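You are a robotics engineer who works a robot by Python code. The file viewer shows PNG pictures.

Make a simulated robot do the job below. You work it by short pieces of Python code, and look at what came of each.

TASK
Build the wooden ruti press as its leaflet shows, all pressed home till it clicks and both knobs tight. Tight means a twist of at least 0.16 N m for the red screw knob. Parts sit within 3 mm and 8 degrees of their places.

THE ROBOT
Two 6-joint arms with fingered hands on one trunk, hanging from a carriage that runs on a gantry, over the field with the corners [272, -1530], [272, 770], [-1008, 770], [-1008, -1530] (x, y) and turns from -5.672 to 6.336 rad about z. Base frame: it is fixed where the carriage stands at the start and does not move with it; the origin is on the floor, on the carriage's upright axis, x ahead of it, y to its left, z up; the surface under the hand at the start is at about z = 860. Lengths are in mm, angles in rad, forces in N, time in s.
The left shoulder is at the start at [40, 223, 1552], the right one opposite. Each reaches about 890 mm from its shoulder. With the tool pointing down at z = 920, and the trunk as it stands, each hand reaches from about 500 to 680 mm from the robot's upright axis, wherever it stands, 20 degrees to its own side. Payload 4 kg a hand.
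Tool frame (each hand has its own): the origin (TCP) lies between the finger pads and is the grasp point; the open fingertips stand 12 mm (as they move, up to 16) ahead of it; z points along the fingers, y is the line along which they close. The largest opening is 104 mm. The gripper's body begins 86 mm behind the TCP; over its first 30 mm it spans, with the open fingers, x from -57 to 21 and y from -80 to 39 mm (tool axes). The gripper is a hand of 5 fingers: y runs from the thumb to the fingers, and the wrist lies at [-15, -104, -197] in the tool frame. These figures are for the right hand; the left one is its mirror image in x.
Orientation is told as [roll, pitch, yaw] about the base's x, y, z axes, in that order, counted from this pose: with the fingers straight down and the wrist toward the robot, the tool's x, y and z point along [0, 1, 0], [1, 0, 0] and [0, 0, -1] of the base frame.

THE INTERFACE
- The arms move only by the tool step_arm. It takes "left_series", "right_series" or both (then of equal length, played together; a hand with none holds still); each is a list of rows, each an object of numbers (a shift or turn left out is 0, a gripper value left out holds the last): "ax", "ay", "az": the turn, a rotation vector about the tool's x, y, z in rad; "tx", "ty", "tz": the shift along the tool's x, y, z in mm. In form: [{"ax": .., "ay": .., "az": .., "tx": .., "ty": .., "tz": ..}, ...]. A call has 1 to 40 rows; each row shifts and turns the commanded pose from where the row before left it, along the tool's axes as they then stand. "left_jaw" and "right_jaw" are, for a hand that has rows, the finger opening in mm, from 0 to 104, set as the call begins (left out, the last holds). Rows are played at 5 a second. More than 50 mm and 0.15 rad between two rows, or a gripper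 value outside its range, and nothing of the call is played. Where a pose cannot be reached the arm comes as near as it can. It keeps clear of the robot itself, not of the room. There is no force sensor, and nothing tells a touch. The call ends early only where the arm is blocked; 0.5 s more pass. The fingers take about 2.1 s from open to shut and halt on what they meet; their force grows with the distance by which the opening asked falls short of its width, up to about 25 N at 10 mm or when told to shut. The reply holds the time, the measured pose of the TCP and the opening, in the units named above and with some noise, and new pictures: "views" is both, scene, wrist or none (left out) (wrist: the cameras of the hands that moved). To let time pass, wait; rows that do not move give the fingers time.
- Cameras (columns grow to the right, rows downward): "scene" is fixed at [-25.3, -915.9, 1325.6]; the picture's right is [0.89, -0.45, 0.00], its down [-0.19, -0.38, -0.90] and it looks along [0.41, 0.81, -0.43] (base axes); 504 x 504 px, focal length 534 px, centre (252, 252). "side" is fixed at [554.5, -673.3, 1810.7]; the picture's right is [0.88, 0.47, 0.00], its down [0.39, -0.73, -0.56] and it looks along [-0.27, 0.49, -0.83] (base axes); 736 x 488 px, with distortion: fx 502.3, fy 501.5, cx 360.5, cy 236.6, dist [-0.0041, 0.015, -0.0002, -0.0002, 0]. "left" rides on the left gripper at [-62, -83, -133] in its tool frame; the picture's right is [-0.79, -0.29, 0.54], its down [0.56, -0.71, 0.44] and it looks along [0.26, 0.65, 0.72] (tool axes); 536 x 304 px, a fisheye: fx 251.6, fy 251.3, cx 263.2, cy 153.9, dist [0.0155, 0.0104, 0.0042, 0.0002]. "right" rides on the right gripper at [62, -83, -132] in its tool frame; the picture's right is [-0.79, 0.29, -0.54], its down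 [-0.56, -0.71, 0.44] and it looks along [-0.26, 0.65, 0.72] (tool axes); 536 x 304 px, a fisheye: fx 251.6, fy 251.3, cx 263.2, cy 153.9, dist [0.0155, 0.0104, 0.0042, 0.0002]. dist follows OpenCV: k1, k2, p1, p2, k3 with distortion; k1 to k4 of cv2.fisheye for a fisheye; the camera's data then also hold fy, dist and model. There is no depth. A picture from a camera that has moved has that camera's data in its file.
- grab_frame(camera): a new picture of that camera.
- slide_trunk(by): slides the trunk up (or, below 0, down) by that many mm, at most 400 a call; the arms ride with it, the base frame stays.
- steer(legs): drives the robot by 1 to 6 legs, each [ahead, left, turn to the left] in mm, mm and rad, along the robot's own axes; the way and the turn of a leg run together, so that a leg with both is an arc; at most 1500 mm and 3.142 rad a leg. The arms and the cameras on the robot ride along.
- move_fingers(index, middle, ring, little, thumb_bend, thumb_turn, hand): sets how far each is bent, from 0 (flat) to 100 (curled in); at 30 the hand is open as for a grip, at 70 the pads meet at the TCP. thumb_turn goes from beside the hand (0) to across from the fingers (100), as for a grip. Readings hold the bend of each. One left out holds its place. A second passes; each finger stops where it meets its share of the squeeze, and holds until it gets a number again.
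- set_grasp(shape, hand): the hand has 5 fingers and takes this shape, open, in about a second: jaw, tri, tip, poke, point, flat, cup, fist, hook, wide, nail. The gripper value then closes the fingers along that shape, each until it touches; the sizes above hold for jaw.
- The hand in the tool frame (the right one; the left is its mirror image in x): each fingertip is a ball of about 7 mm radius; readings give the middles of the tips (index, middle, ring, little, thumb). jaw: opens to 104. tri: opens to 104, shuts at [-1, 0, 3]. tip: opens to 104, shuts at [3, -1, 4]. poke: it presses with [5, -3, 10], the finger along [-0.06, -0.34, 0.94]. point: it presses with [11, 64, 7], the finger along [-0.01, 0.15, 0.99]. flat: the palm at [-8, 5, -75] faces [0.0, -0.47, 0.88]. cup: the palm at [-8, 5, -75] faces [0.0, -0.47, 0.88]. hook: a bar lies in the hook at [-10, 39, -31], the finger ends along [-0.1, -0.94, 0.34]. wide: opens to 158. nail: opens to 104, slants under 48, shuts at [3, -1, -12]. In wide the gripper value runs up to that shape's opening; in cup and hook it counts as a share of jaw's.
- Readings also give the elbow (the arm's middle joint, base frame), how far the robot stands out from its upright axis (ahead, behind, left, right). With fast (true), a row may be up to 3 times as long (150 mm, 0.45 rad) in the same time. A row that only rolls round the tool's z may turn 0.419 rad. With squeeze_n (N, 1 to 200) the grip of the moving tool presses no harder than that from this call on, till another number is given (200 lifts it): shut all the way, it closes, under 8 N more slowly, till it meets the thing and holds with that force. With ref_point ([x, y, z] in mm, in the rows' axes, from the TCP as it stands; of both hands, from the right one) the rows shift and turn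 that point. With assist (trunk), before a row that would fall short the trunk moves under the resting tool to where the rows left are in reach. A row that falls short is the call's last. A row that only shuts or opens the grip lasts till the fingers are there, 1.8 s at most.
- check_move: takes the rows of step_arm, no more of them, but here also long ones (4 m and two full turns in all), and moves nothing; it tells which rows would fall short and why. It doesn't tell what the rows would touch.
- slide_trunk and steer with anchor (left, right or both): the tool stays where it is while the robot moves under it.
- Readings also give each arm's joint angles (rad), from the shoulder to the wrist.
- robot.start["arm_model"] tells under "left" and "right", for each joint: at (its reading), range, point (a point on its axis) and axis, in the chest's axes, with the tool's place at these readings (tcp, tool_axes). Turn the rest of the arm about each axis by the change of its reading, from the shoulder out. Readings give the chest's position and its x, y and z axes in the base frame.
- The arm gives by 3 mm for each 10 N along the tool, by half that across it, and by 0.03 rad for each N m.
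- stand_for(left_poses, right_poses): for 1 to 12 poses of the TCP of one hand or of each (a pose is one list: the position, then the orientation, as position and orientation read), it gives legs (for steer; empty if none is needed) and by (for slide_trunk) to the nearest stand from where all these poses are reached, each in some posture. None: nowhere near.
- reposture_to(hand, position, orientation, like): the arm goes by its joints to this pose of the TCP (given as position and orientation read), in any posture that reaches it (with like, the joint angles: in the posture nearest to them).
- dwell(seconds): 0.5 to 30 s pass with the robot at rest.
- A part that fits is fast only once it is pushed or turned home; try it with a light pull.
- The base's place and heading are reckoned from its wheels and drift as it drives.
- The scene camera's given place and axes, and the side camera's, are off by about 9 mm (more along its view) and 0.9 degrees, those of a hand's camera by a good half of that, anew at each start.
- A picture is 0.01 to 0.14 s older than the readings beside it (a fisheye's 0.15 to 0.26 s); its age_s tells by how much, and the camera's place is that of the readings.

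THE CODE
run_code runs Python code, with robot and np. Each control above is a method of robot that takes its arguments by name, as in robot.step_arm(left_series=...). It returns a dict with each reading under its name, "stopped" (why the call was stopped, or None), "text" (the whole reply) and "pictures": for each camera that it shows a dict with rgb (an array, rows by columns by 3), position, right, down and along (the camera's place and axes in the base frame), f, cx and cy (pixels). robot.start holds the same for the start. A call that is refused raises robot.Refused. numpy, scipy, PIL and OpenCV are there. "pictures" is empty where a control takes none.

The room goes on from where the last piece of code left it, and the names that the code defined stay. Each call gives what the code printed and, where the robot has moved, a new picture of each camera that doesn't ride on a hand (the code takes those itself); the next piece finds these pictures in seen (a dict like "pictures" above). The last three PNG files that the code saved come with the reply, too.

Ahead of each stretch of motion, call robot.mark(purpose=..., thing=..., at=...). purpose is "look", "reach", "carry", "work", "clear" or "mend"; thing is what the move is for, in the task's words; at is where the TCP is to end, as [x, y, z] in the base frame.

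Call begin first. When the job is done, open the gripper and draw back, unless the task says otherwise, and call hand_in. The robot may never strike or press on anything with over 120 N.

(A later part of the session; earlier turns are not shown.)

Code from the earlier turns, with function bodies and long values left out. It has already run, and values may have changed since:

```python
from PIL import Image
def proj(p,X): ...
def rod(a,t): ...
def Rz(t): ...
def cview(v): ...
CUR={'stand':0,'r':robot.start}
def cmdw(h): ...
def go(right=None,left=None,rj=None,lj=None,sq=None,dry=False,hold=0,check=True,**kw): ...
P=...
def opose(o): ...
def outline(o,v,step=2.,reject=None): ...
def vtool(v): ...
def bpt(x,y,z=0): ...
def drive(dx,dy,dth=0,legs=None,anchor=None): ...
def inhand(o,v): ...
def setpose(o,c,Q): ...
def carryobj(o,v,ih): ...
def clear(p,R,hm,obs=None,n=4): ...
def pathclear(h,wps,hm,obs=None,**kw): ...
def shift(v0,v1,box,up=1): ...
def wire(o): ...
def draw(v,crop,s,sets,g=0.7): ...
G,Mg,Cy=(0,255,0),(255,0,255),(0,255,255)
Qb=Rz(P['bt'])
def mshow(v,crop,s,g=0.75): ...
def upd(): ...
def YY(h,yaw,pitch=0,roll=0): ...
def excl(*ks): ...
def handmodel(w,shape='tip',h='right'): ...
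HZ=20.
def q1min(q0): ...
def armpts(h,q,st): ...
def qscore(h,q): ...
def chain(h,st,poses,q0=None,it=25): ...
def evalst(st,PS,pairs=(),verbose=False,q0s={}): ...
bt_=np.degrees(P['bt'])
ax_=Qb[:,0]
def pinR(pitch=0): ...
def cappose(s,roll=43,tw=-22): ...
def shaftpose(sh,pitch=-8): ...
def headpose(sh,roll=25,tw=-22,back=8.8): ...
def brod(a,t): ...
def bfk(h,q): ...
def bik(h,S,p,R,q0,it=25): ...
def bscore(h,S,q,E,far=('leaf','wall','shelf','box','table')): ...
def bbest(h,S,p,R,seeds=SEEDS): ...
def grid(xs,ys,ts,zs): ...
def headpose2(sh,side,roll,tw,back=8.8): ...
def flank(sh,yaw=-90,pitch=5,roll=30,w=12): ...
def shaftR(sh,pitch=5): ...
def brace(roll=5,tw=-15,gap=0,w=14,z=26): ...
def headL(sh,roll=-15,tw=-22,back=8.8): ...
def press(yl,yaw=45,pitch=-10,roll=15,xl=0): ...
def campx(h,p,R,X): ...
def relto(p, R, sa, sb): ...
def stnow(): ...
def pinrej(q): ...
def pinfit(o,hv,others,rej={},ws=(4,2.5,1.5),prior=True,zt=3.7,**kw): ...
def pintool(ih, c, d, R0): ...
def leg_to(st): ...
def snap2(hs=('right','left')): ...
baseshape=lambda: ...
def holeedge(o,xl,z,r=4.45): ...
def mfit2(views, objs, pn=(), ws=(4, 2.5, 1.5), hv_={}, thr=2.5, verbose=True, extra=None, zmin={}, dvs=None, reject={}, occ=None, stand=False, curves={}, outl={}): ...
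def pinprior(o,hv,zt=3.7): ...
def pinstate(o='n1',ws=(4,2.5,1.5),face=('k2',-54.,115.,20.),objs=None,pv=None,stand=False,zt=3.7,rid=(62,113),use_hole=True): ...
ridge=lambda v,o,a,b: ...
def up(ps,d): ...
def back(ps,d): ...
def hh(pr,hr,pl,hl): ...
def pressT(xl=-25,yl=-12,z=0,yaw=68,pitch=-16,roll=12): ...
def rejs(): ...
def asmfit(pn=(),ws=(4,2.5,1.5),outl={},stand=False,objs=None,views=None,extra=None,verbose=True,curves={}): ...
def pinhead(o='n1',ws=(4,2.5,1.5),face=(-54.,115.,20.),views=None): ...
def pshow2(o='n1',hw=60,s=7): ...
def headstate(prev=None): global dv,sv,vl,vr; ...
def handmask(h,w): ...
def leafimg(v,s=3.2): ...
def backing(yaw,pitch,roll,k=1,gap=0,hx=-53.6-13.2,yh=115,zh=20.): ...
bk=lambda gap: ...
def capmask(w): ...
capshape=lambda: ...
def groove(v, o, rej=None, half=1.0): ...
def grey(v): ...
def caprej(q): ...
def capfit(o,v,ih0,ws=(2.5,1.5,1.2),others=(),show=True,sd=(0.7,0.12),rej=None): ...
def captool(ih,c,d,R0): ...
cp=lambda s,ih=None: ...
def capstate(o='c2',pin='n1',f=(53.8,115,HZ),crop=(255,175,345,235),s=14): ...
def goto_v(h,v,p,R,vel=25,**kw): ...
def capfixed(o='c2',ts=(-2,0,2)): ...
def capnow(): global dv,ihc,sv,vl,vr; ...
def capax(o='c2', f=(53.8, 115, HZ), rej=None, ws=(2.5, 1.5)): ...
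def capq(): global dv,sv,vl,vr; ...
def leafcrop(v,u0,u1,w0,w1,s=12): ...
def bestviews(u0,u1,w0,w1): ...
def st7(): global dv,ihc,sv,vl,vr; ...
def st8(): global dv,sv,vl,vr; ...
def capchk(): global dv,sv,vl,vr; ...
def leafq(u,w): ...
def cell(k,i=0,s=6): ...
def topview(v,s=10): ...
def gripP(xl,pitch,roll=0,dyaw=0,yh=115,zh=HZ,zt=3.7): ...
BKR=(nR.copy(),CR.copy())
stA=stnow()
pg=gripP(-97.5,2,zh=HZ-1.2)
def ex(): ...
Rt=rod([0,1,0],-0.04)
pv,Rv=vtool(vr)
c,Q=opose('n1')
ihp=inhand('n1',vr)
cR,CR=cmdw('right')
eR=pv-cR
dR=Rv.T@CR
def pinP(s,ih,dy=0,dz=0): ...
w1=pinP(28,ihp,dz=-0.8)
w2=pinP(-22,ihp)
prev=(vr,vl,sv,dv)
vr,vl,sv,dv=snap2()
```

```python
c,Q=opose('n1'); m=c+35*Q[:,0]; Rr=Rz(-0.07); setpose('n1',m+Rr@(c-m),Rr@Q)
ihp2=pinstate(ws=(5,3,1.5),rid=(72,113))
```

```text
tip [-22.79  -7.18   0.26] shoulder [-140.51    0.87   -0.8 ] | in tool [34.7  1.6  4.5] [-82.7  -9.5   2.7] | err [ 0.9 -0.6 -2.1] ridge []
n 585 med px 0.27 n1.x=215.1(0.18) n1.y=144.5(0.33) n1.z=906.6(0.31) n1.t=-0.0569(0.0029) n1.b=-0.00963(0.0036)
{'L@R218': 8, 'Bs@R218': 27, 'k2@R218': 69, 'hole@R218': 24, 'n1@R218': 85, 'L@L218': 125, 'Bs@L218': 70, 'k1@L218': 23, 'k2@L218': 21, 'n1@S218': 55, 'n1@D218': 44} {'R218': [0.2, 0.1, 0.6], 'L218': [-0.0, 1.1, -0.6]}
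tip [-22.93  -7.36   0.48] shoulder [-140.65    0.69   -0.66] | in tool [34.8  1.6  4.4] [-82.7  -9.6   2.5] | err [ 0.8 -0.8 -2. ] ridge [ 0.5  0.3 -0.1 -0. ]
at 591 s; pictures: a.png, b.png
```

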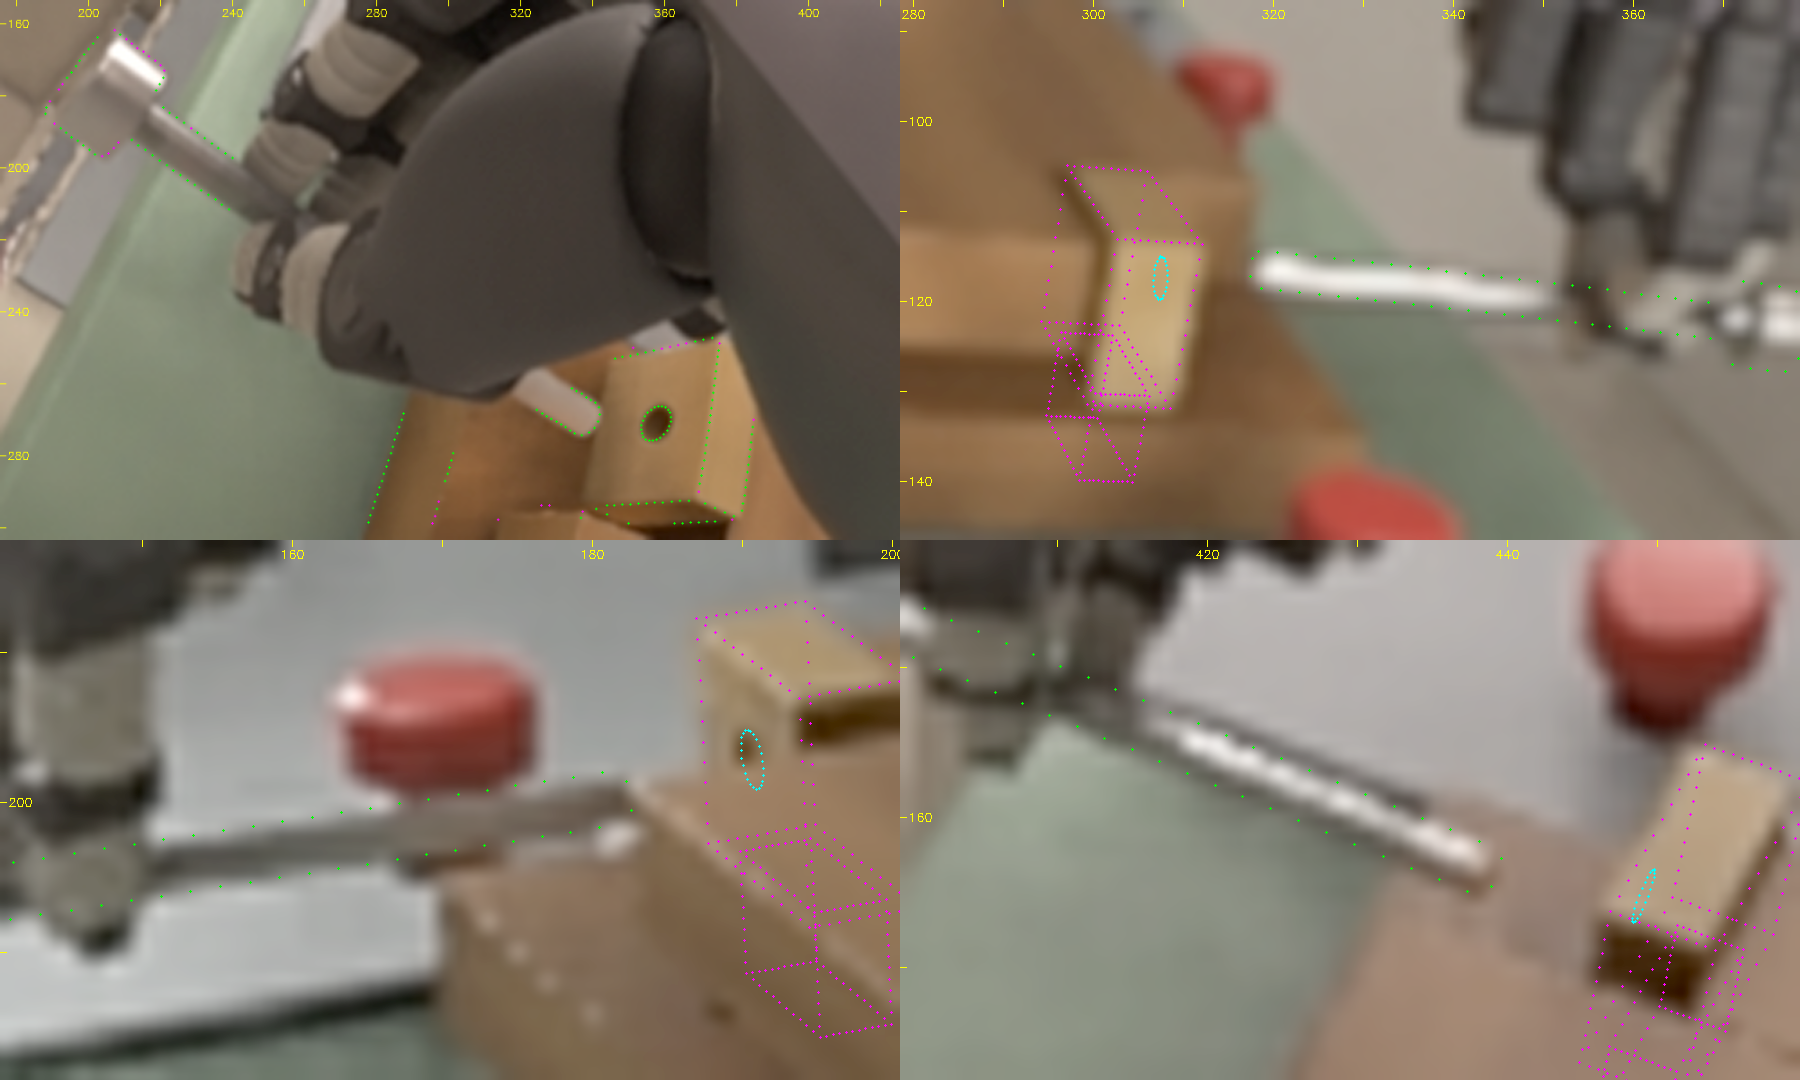

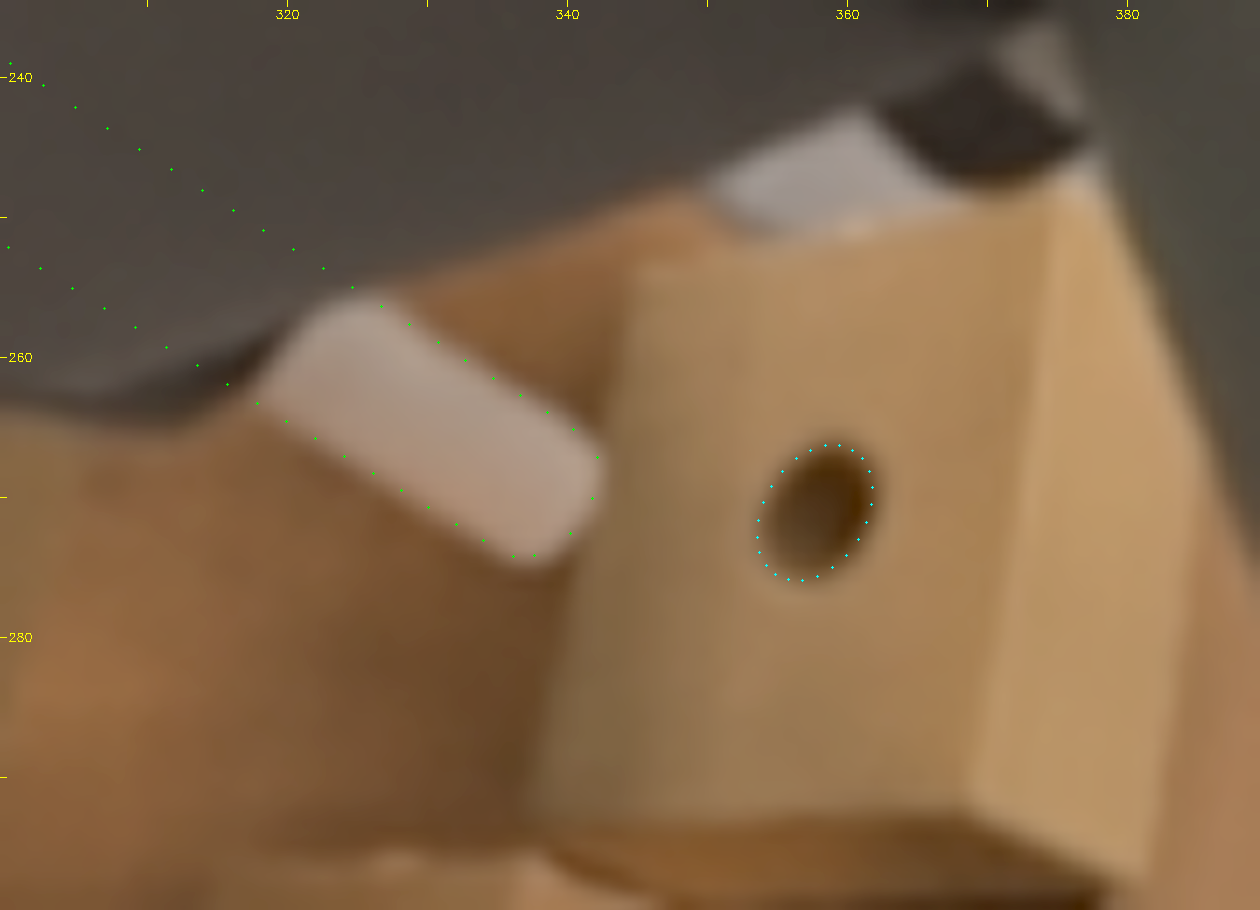

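```python
ihp=ihp2; pv,Rv=vtool(vr); cR,CR=cmdw('right'); eR=pv-cR; dR=Rv.T@CR
w=pinP(-4.5,ihp); robot.mark(purpose='mend',thing='long pin',at=[float(x) for x in pinP(40,ihp)[0]])
go(right=[(*w,30)])
vr,vl,sv,dv=snap2(); carryobj('n1',vr,ihp); ihp2=pinstate(rid=(72,110),use_hole=False)
```

```text
r t=592.4 pos [267.9 146.2 911.1] err [ 0.6 -0.7 -1.9] roterr [-0.15  0.   -0.18] w 0.9 chest 1579
tip [-2.99  1.14 -0.89] shoulder [-120.97    2.87   -2.11] | in tool [33.3  2.7  6.8] [-84.1  -9.1   3.4] | err [ 1.   0.7 -1.7] ridge []
n 552 med px 0.24 n1.x=234.5(0.15) n1.y=146.5(0.29) n1.z=905.4(0.31) n1.t=-0.00308(0.0027) n1.b=-0.0119(0.0036)
{'L@R219': 23, 'Bs@R219': 29, 'k2@R219': 58, 'n1@R219': 80, 'L@L219': 124, 'Bs@L219': 70, 'k1@L219': 22, 'k2@L219': 21, 'n1@S219': 49, 'n1@D219': 43} {'R219': [-0.0, 1.8, 0.3], 'L219': [0.4, 1.3, -0.2]}
tip [-3.22  0.75 -0.39] shoulder [-121.2     2.46   -1.79] | in tool [33.3  2.6  6.6] [-84.   -9.3   3.1] | err [ 0.8  0.5 -1.6] ridge [0.6 0.3 0.1 0.1]
at 592 s; pictures: scene, side, a.png, b.png
```

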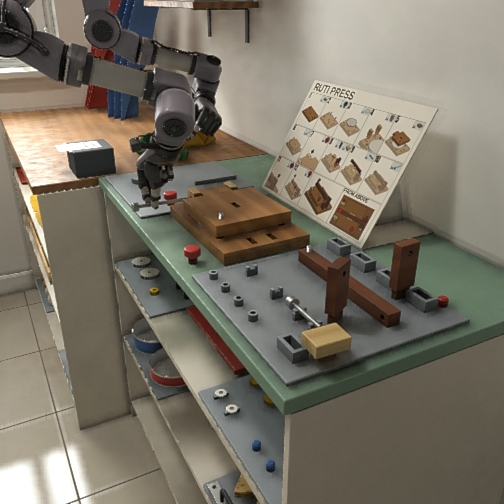

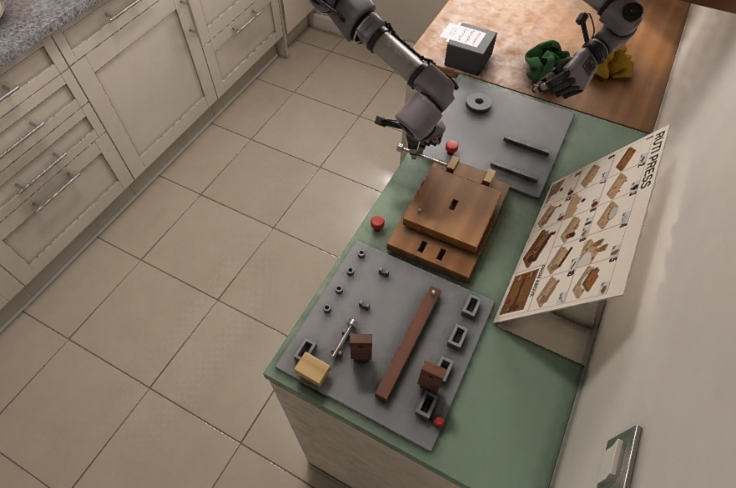

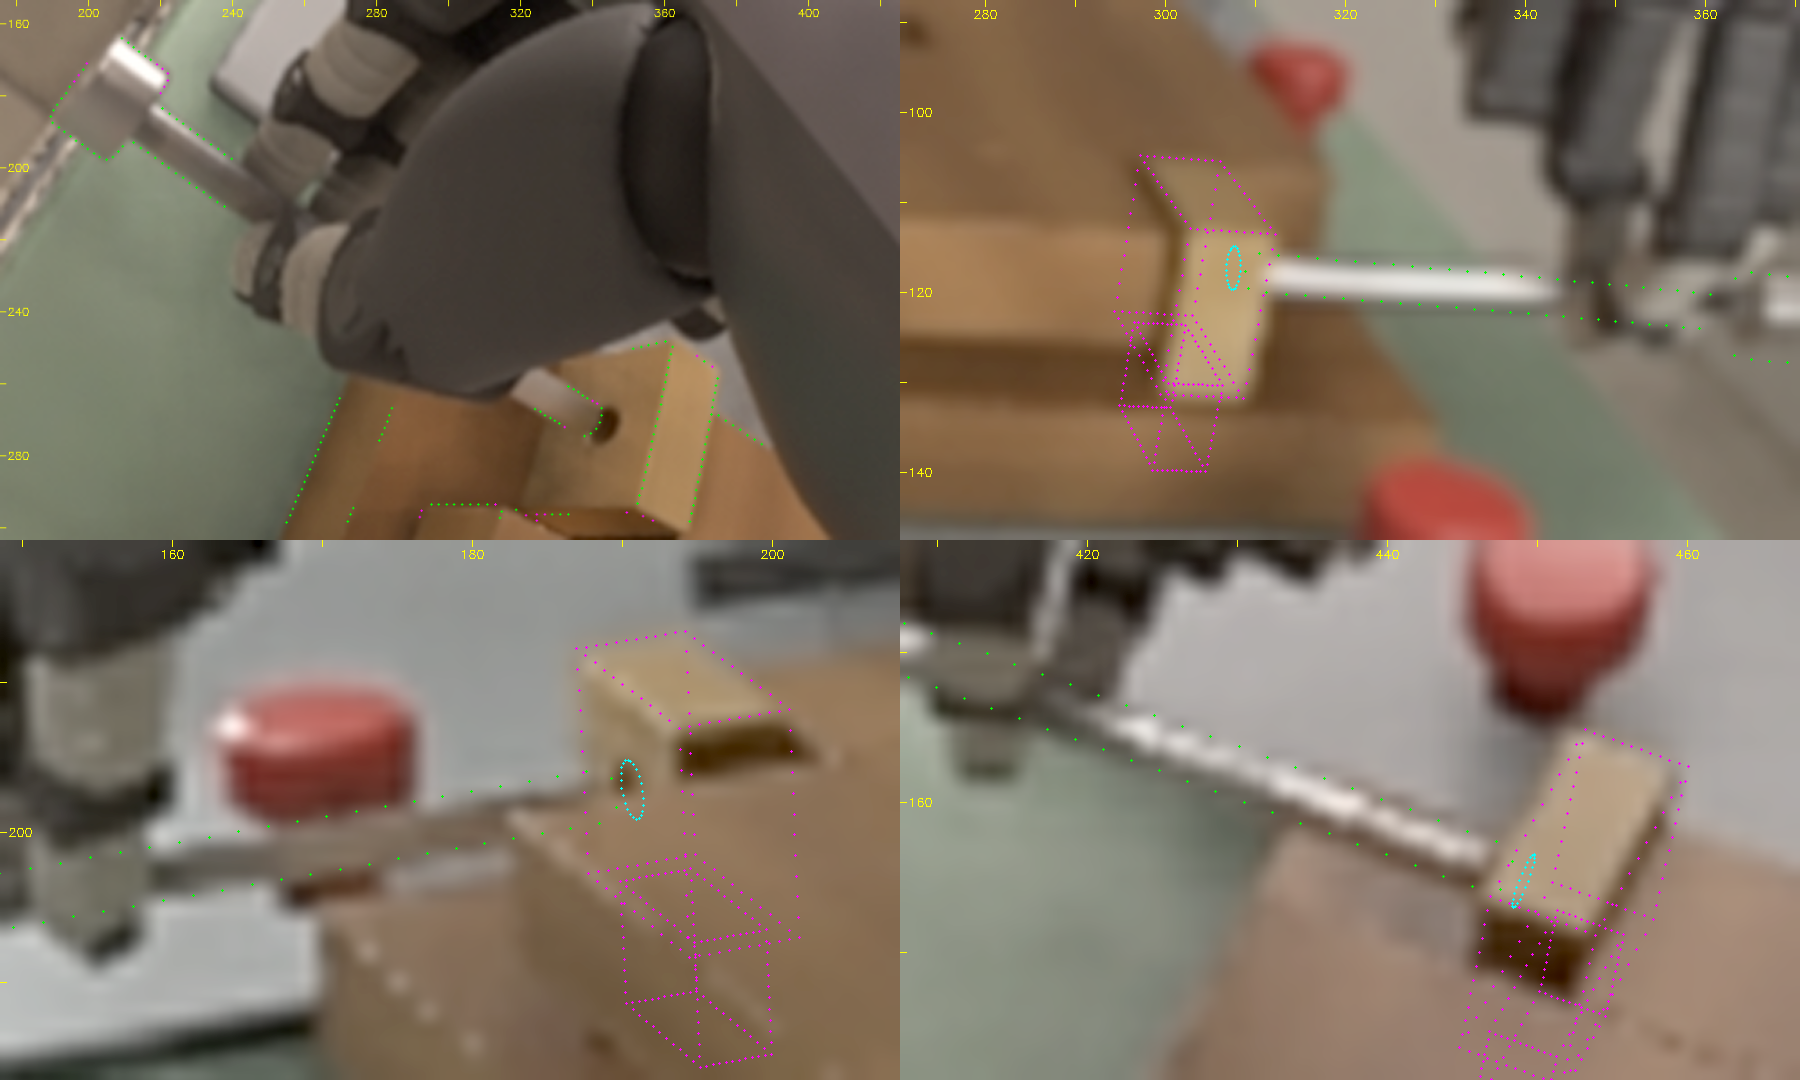

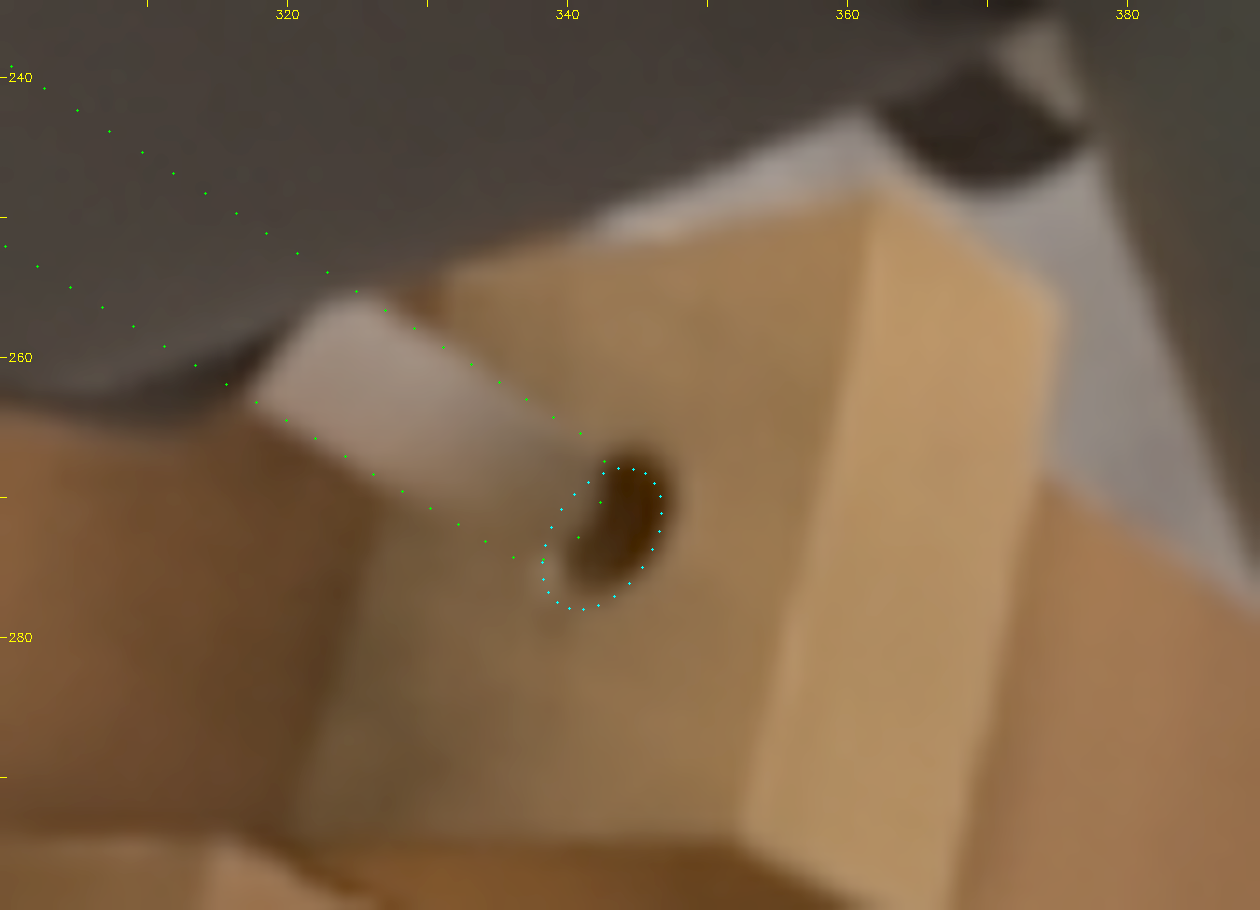

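```python
_he=holeedge
def holeedge(o,xl,z,r=4.45,part=None):
    part=part if part is not None else HPART[0]
    f=_he(o,xl,z,r)
    return f if part is None else (lambda:tuple(a[part] for a in f()))
HPART=[None]
U_h=proj(cview(vr),_he('k2',-P['kw'],20.)()[0]); m_=U_h.mean(0); part=np.where((U_h-m_)@np.array([0.84,0.54])>0.8)[0]; print(part)
HPART[0]=np.tile(part,4); ihp2=pinstate(rid=(72,110),ws=(2.5,1.5)); HPART[0]=None
```

```text
[ 3  4  5  6  7  8  9 10 11 12]
tip [-3.41  0.14 -0.6 ] shoulder [-121.4     1.1    -1.48] | in tool [33.3  2.4  6.2] [-84.1  -9.2   3.4] | err [ 0.6 -0.6 -1.6] ridge []
n 590 med px 0.25 n1.x=234.2(0.16) n1.y=144.8(0.3) n1.z=905.9(0.32) n1.t=0.00443(0.0028) n1.b=-0.00688(0.0036)
{'L@R219': 17, 'Bs@R219': 28, 'k2@R219': 64, 'hole@R219': 40, 'n1@R219': 80, 'L@L219': 124, 'Bs@L219': 70, 'k1@L219': 22, 'k2@L219': 21, 'n1@S219': 49, 'n1@D219': 42} {'R219': [-0.1, 0.4, 0.3], 'L219': [0.5, 1.4, -0.2]}
tip [-3.49 -0.   -0.47] shoulder [-121.49    0.82   -1.28] | in tool [33.3  2.3  6.1] [-84.1  -9.2   3.3] | err [ 0.5 -0.8 -1.6] ridge [ 0.4  0.1 -0.1 -0. ]
at 592 s; pictures: a.png, b.png
```

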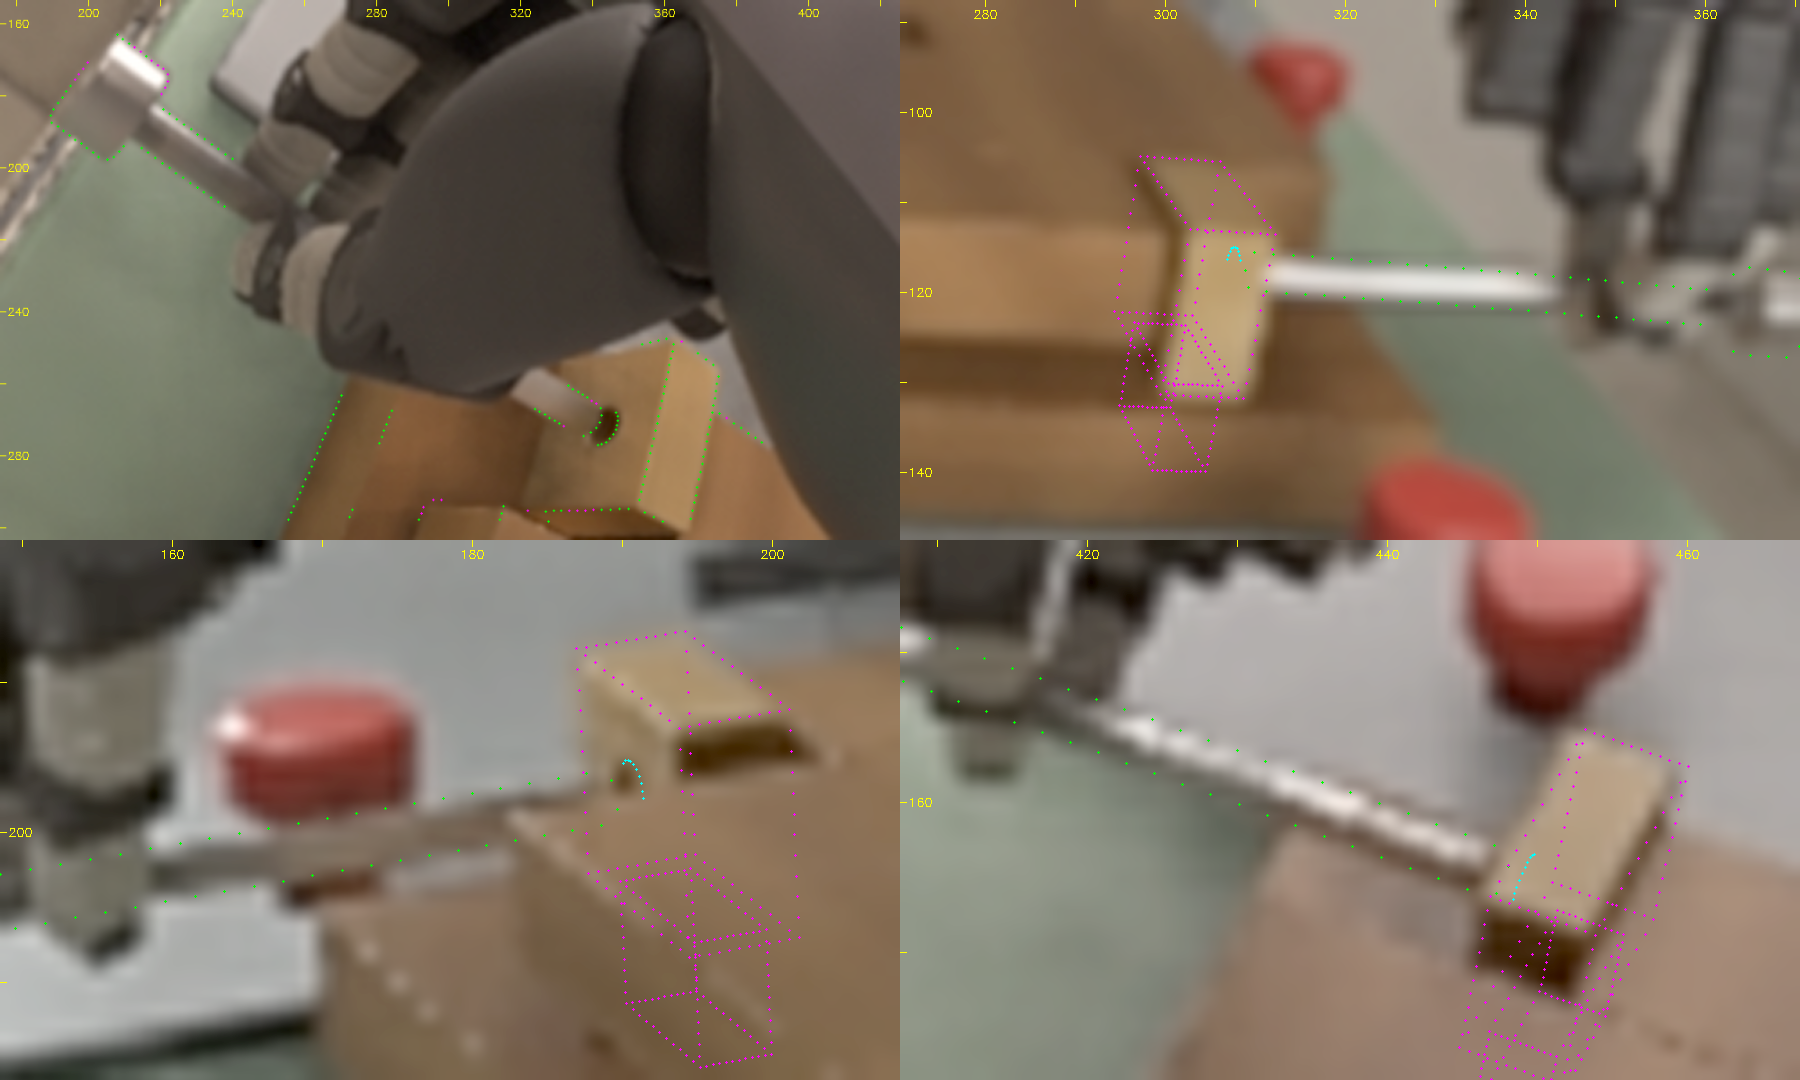

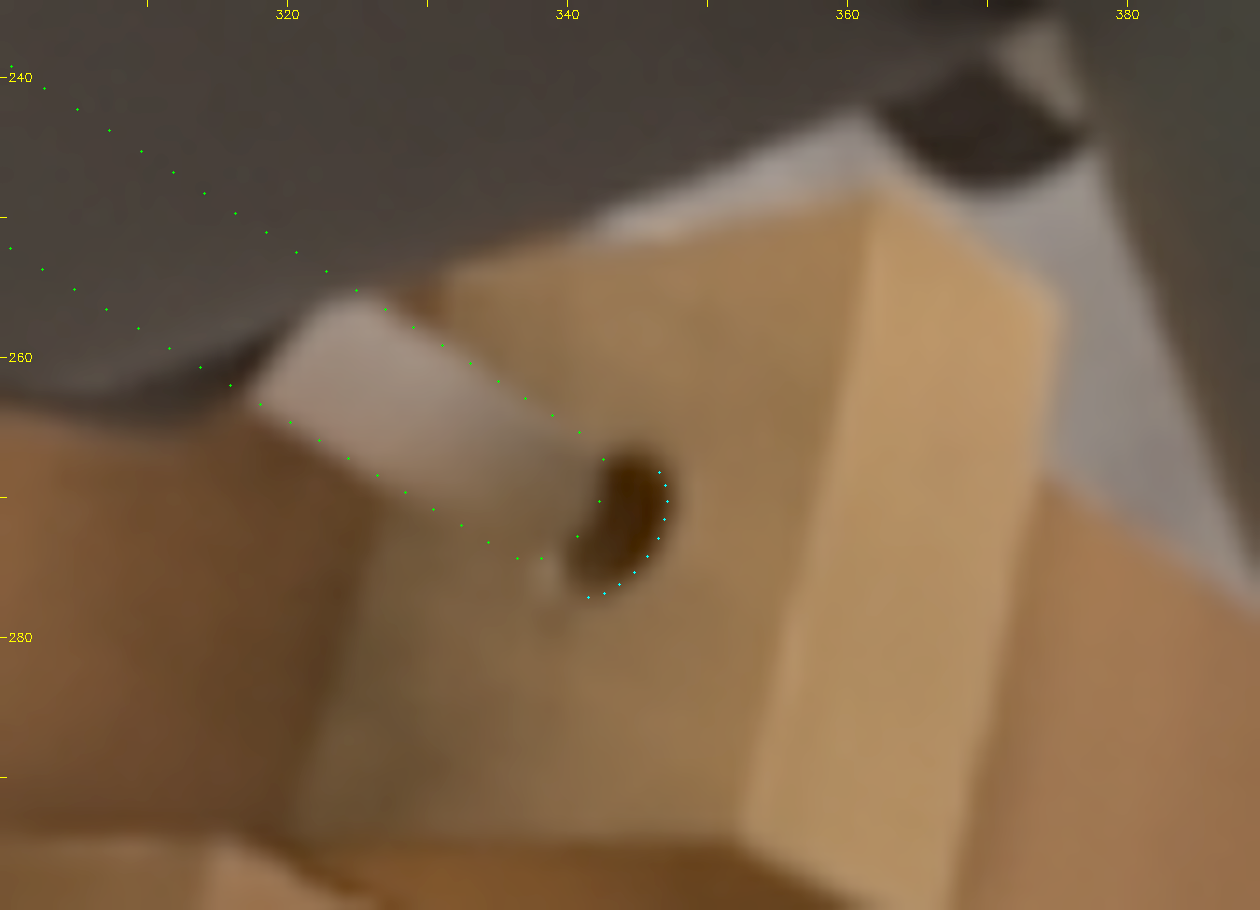

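```python
ihp=ihp2; cR,CR=cmdw('right'); prev=(vr,vl,sv,dv)
go(right=[(cR+Qb@[1.5,0,0.6],CR,8,0.7),(cR+Qb@[12,-0.2,0.8],CR,12)])
vr,vl,sv,dv=snap2(); carryobj('n1',vr,ihp); asmfit(['n1.'+k for k in 'xyztb'],(3,2,1.5),outl={vr:['n1'],sv:['n1'],dv:['n1']},views=[vr,sv,dv],extra=pinprior('n1',vr,5),verbose=False)
pv,Rv=vtool(vr); c,Q=opose('n1'); print('shoulder',((c-bpt(-54,115,HZ))@Qb).round(1),'in tool',((c-pv)@Rv).round(1),'err',(pv-cmdw('right')[0]).round(1))
sh=((c-bpt(-54,115,HZ))@Qb)[0]
if sh>-112:
    go(right=[(cR+Qb@[26,-0.4,1.0],CR,16,3),(cR+Qb@[56,-0.4,1.0],CR,35)])
    vr,vl,sv,dv=snap2(); carryobj('n1',vr,ihp); asmfit(['n1.'+k for k in 'xyztb'],(3,2,1.5),outl={vr:['n1'],sv:['n1'],dv:['n1']},views=[vr,sv,dv],extra=pinprior('n1',vr,5),verbose=False)
    pv,Rv=vtool(vr); c,Q=opose('n1'); print('shoulder',((c-bpt(-54,115,HZ))@Qb).round(1),'in tool',((c-pv)@Rv).round(1),'err',(pv-cmdw('right')[0]).round(1))
print('scene shift',shift(prev[2],sv,(215,240,300,268)),'side',shift(prev[3],dv,(385,235,480,285)))
Image.fromarray(draw(vr,(180,150,400,304),6,[(outline('n1',vr,step=3)()[0],Cy),(wire('k2'),Mg)])).save('a.png')
```

```text
r t=593.8 pos [279.7 144.6 912.7] err [ 0.4 -2.3 -1.1] roterr [-0.15  0.   -0.06] w 1.4 chest 1579
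shoulder [-111.5    0.2   -1. ] in tool [33.7  2.1  6. ] err [-1.2 -1.  -2.2]
r t=596.1 pos [321.4 145.1 913. ] err [-1.9 -2.1 -1. ] roterr [-0.15  0.   -0.18] w 2.4 chest 1579
shoulder [-65.8   1.7  -1. ] in tool [32.6  2.9  6.6] err [-0.5 -0.4 -1.7]
scene shift [0.04 0.01 0.98 0.56] side [0.03 0.01 0.99 0.38]
at 596 s; pictures: scene, side, a.png
```

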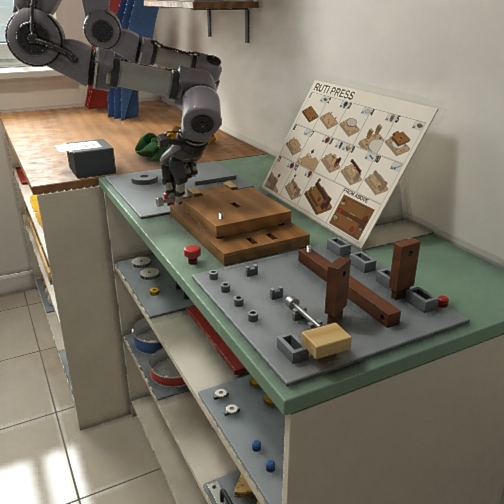

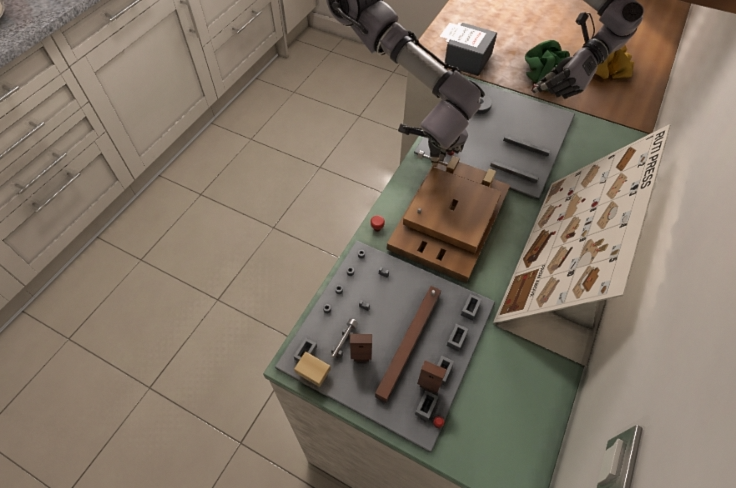

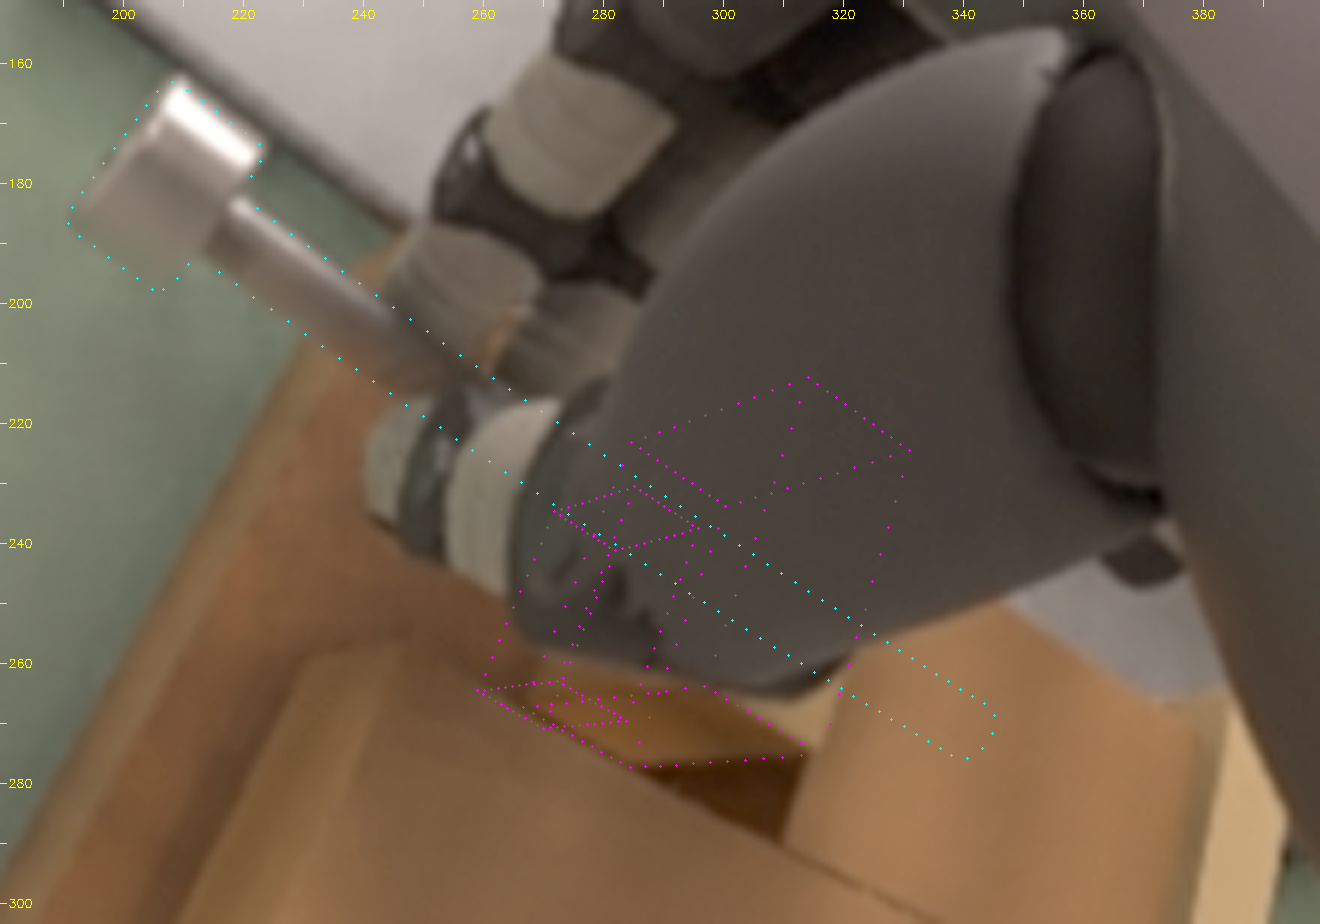

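```python
setpose('n1',bpt(-54-66,115.5,HZ-1.5),Qb); upd()
cR,CR=cmdw('right'); pb=(BKR[0]-82*ax_,BKR[1])
print(bbest('right',np.array([stA,stnow()],float),*pb)[0])
wps=[(cR+[-2,0,26],CR,70,10),(pb[0]+[4,0,30],pb[1],130,12),(*pb,70)]
print(pathclear('right',wps,handmodel(15,'tri','right')),clear(*pb,handmodel(0,'tri','right')))
go(right=wps,dry=True)
```

```text
[0.105 0.164]
{'pin1': (3.2, 0), 'lid': (4.4, 0), 'base': (14.3, 0), 'k2': (15.5, 0), 'table': (27.2, 59)} {'pin1': 12.0, 'table': 31.8, 'mat2': 37.1, 'base': 54.9}
13 rows every row is in reach
right fingertips at the last pose, as now bent (base frame): [[242.0, 151.0, 906.0], [255.0, 142.0, 909.0], [230.0, 96.0, 958.0], [240.0, 84.0, 965.0], [243.0, 134.0, 896.0]]
at 596 s; pictures: scene, side
```

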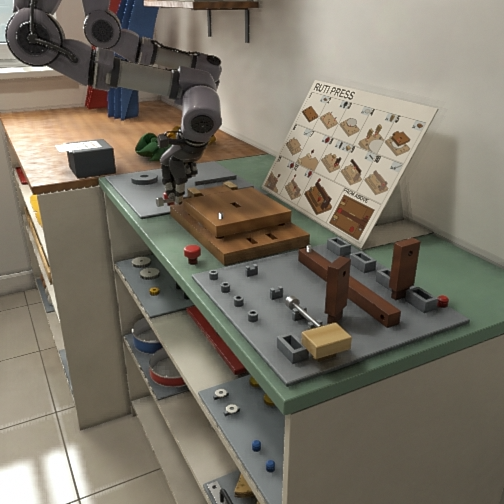

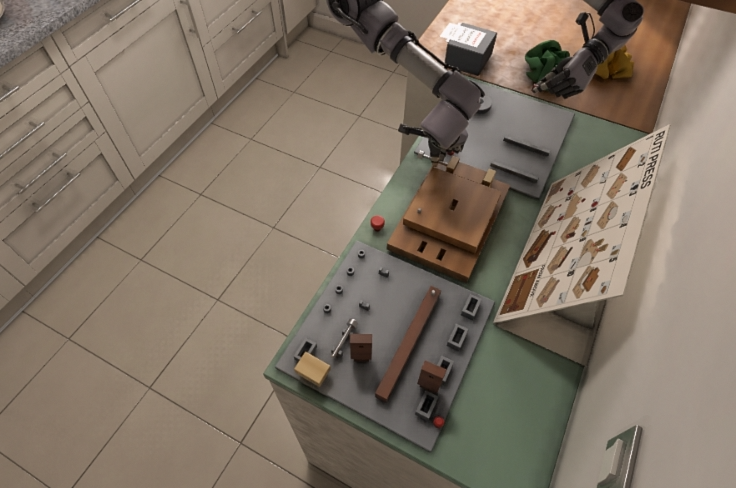

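```python
def bk2(gap,w=4,yh=114.5,zh=24.,hx=-54-13.2):
    R=YY('right',76+bt_,-38,-25); return bpt(hx-7-gap,yh,zh)-R@np.array([-10,w/2+7,4.3]),R
print(clear(*bk2(0),handmodel(4,'tri','right'),excl('pin1')))
pb=bk2(66+16)
go(right=[(cR+[0,0,-0.3],CR,5)],rj=16,hold=1)
robot.mark(purpose='mend',thing='long pin',at=[float(x) for x in pb[0]])
go(right=[(cR+[-2,0,26],CR,70,10),(pb[0]+[8,0,32],pb[1],130)])
go(right=[(*pb,70)],rj=4.5,sq=200)
r=drive(0,0,legs=[leg_to(stA)],anchor='right'); print(r['stopped'],stnow()); print(r['right_fingertips'],r['left_fingertips'])
vr,vl,sv,dv=snap2()
asmfit(ws=(8,5,3),stand=True); asmfit(ws=(2.5,1.5),stand=True); print((vtool(vr)[0]-cmdw('right')[0]).round(1),(vtool(vl)[0]-cmdw('left')[0]).round(1),vtool(vr)[0].round(1),vtool(vl)[0].round(1))
Image.fromarray(np.vstack([mshow(vr,(100,100,436,304),4),mshow(vl,(200,100,536,304),4)])).save('a.png')
```

```text
{'base': 1.4, 'lid': 5.7, 'k2': 12.8, 'table': 29.3}
r t=597.5 pos [323.2 147.1 910.4] err [-0.  -0.1 -3.3] roterr [-0.15  0.   -0.18] w 17.6 chest 1579
r t=600.2 pos [250.6 138.3 934.5] err [ 1.3 -1.3 -2.9] roterr [ 0.06  0.05 -0.04] w 17.6 chest 1579
r t=601.4 pos [242.1 139.1 904.4] err [ 0.8 -0.4 -1. ] roterr [-0.17  0.1  -0.04] w 4.5 chest 1579
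r t=607.5 pos [242.1 140.9 903.1] err [ 0.2 -0.1 -0.3] roterr [-0.08  0.05 -0.02] w 4.0 chest 1579
l t=607.5 pos [495.9 164.6 967.9] err [ 0.1  0.3 -0.1] roterr [ 0.03 -0.14  0.07] w 12.1 chest 1579
carriage [223.2, 128.8, -0.245]
None (np.float64(224.3299943495571), np.float64(127.37383957775269), np.float64(-0.2501106653153256), np.float64(1578.8))
[[5.7, 9.7, 4.0], [-9.5, 9.3, 3.0], [-25.8, -7.0, -55.7], [-42.1, -10.2, -61.6], [-0.3, -10.5, 2.4]] [[-7.0, 11.6, 3.8], [9.2, -2.0, -57.9], [27.3, -4.8, -65.9], [43.4, -7.0, -70.5], [0.0, -14.1, 3.1]]
n 717 med px 0.31 
stand 13 [ 2.96 -0.25] -0.495
{'L@R222': 74, 'Bs@R222': 44, 'k1@R222': 11, 'L@L222': 250, 'Bs@L222': 198, 'k1@L222': 66, 'k2@L222': 59} {'R222': [1.3, -0.1, 0.1], 'L222': [-1.2, 0.0, -1.7]}
n 693 med px 0.25 
stand 13 [0.55 0.06] -0.655
{'L@R222': 67, 'Bs@R222': 41, 'k1@R222': 11, 'L@L222': 243, 'Bs@L222': 189, 'k1@L222': 66, 'k2@L222': 61} {'R222': [-0.7, -0.1, 1.0], 'L222': [0.7, 0.1, -2.4]}
[ 0.6 -1.6  0.8] [-0.   0.5 -0.2] [243.3 138.9 904.2] [496.7 163.3 967.7]
at 607 s; pictures: scene, side, a.png
```

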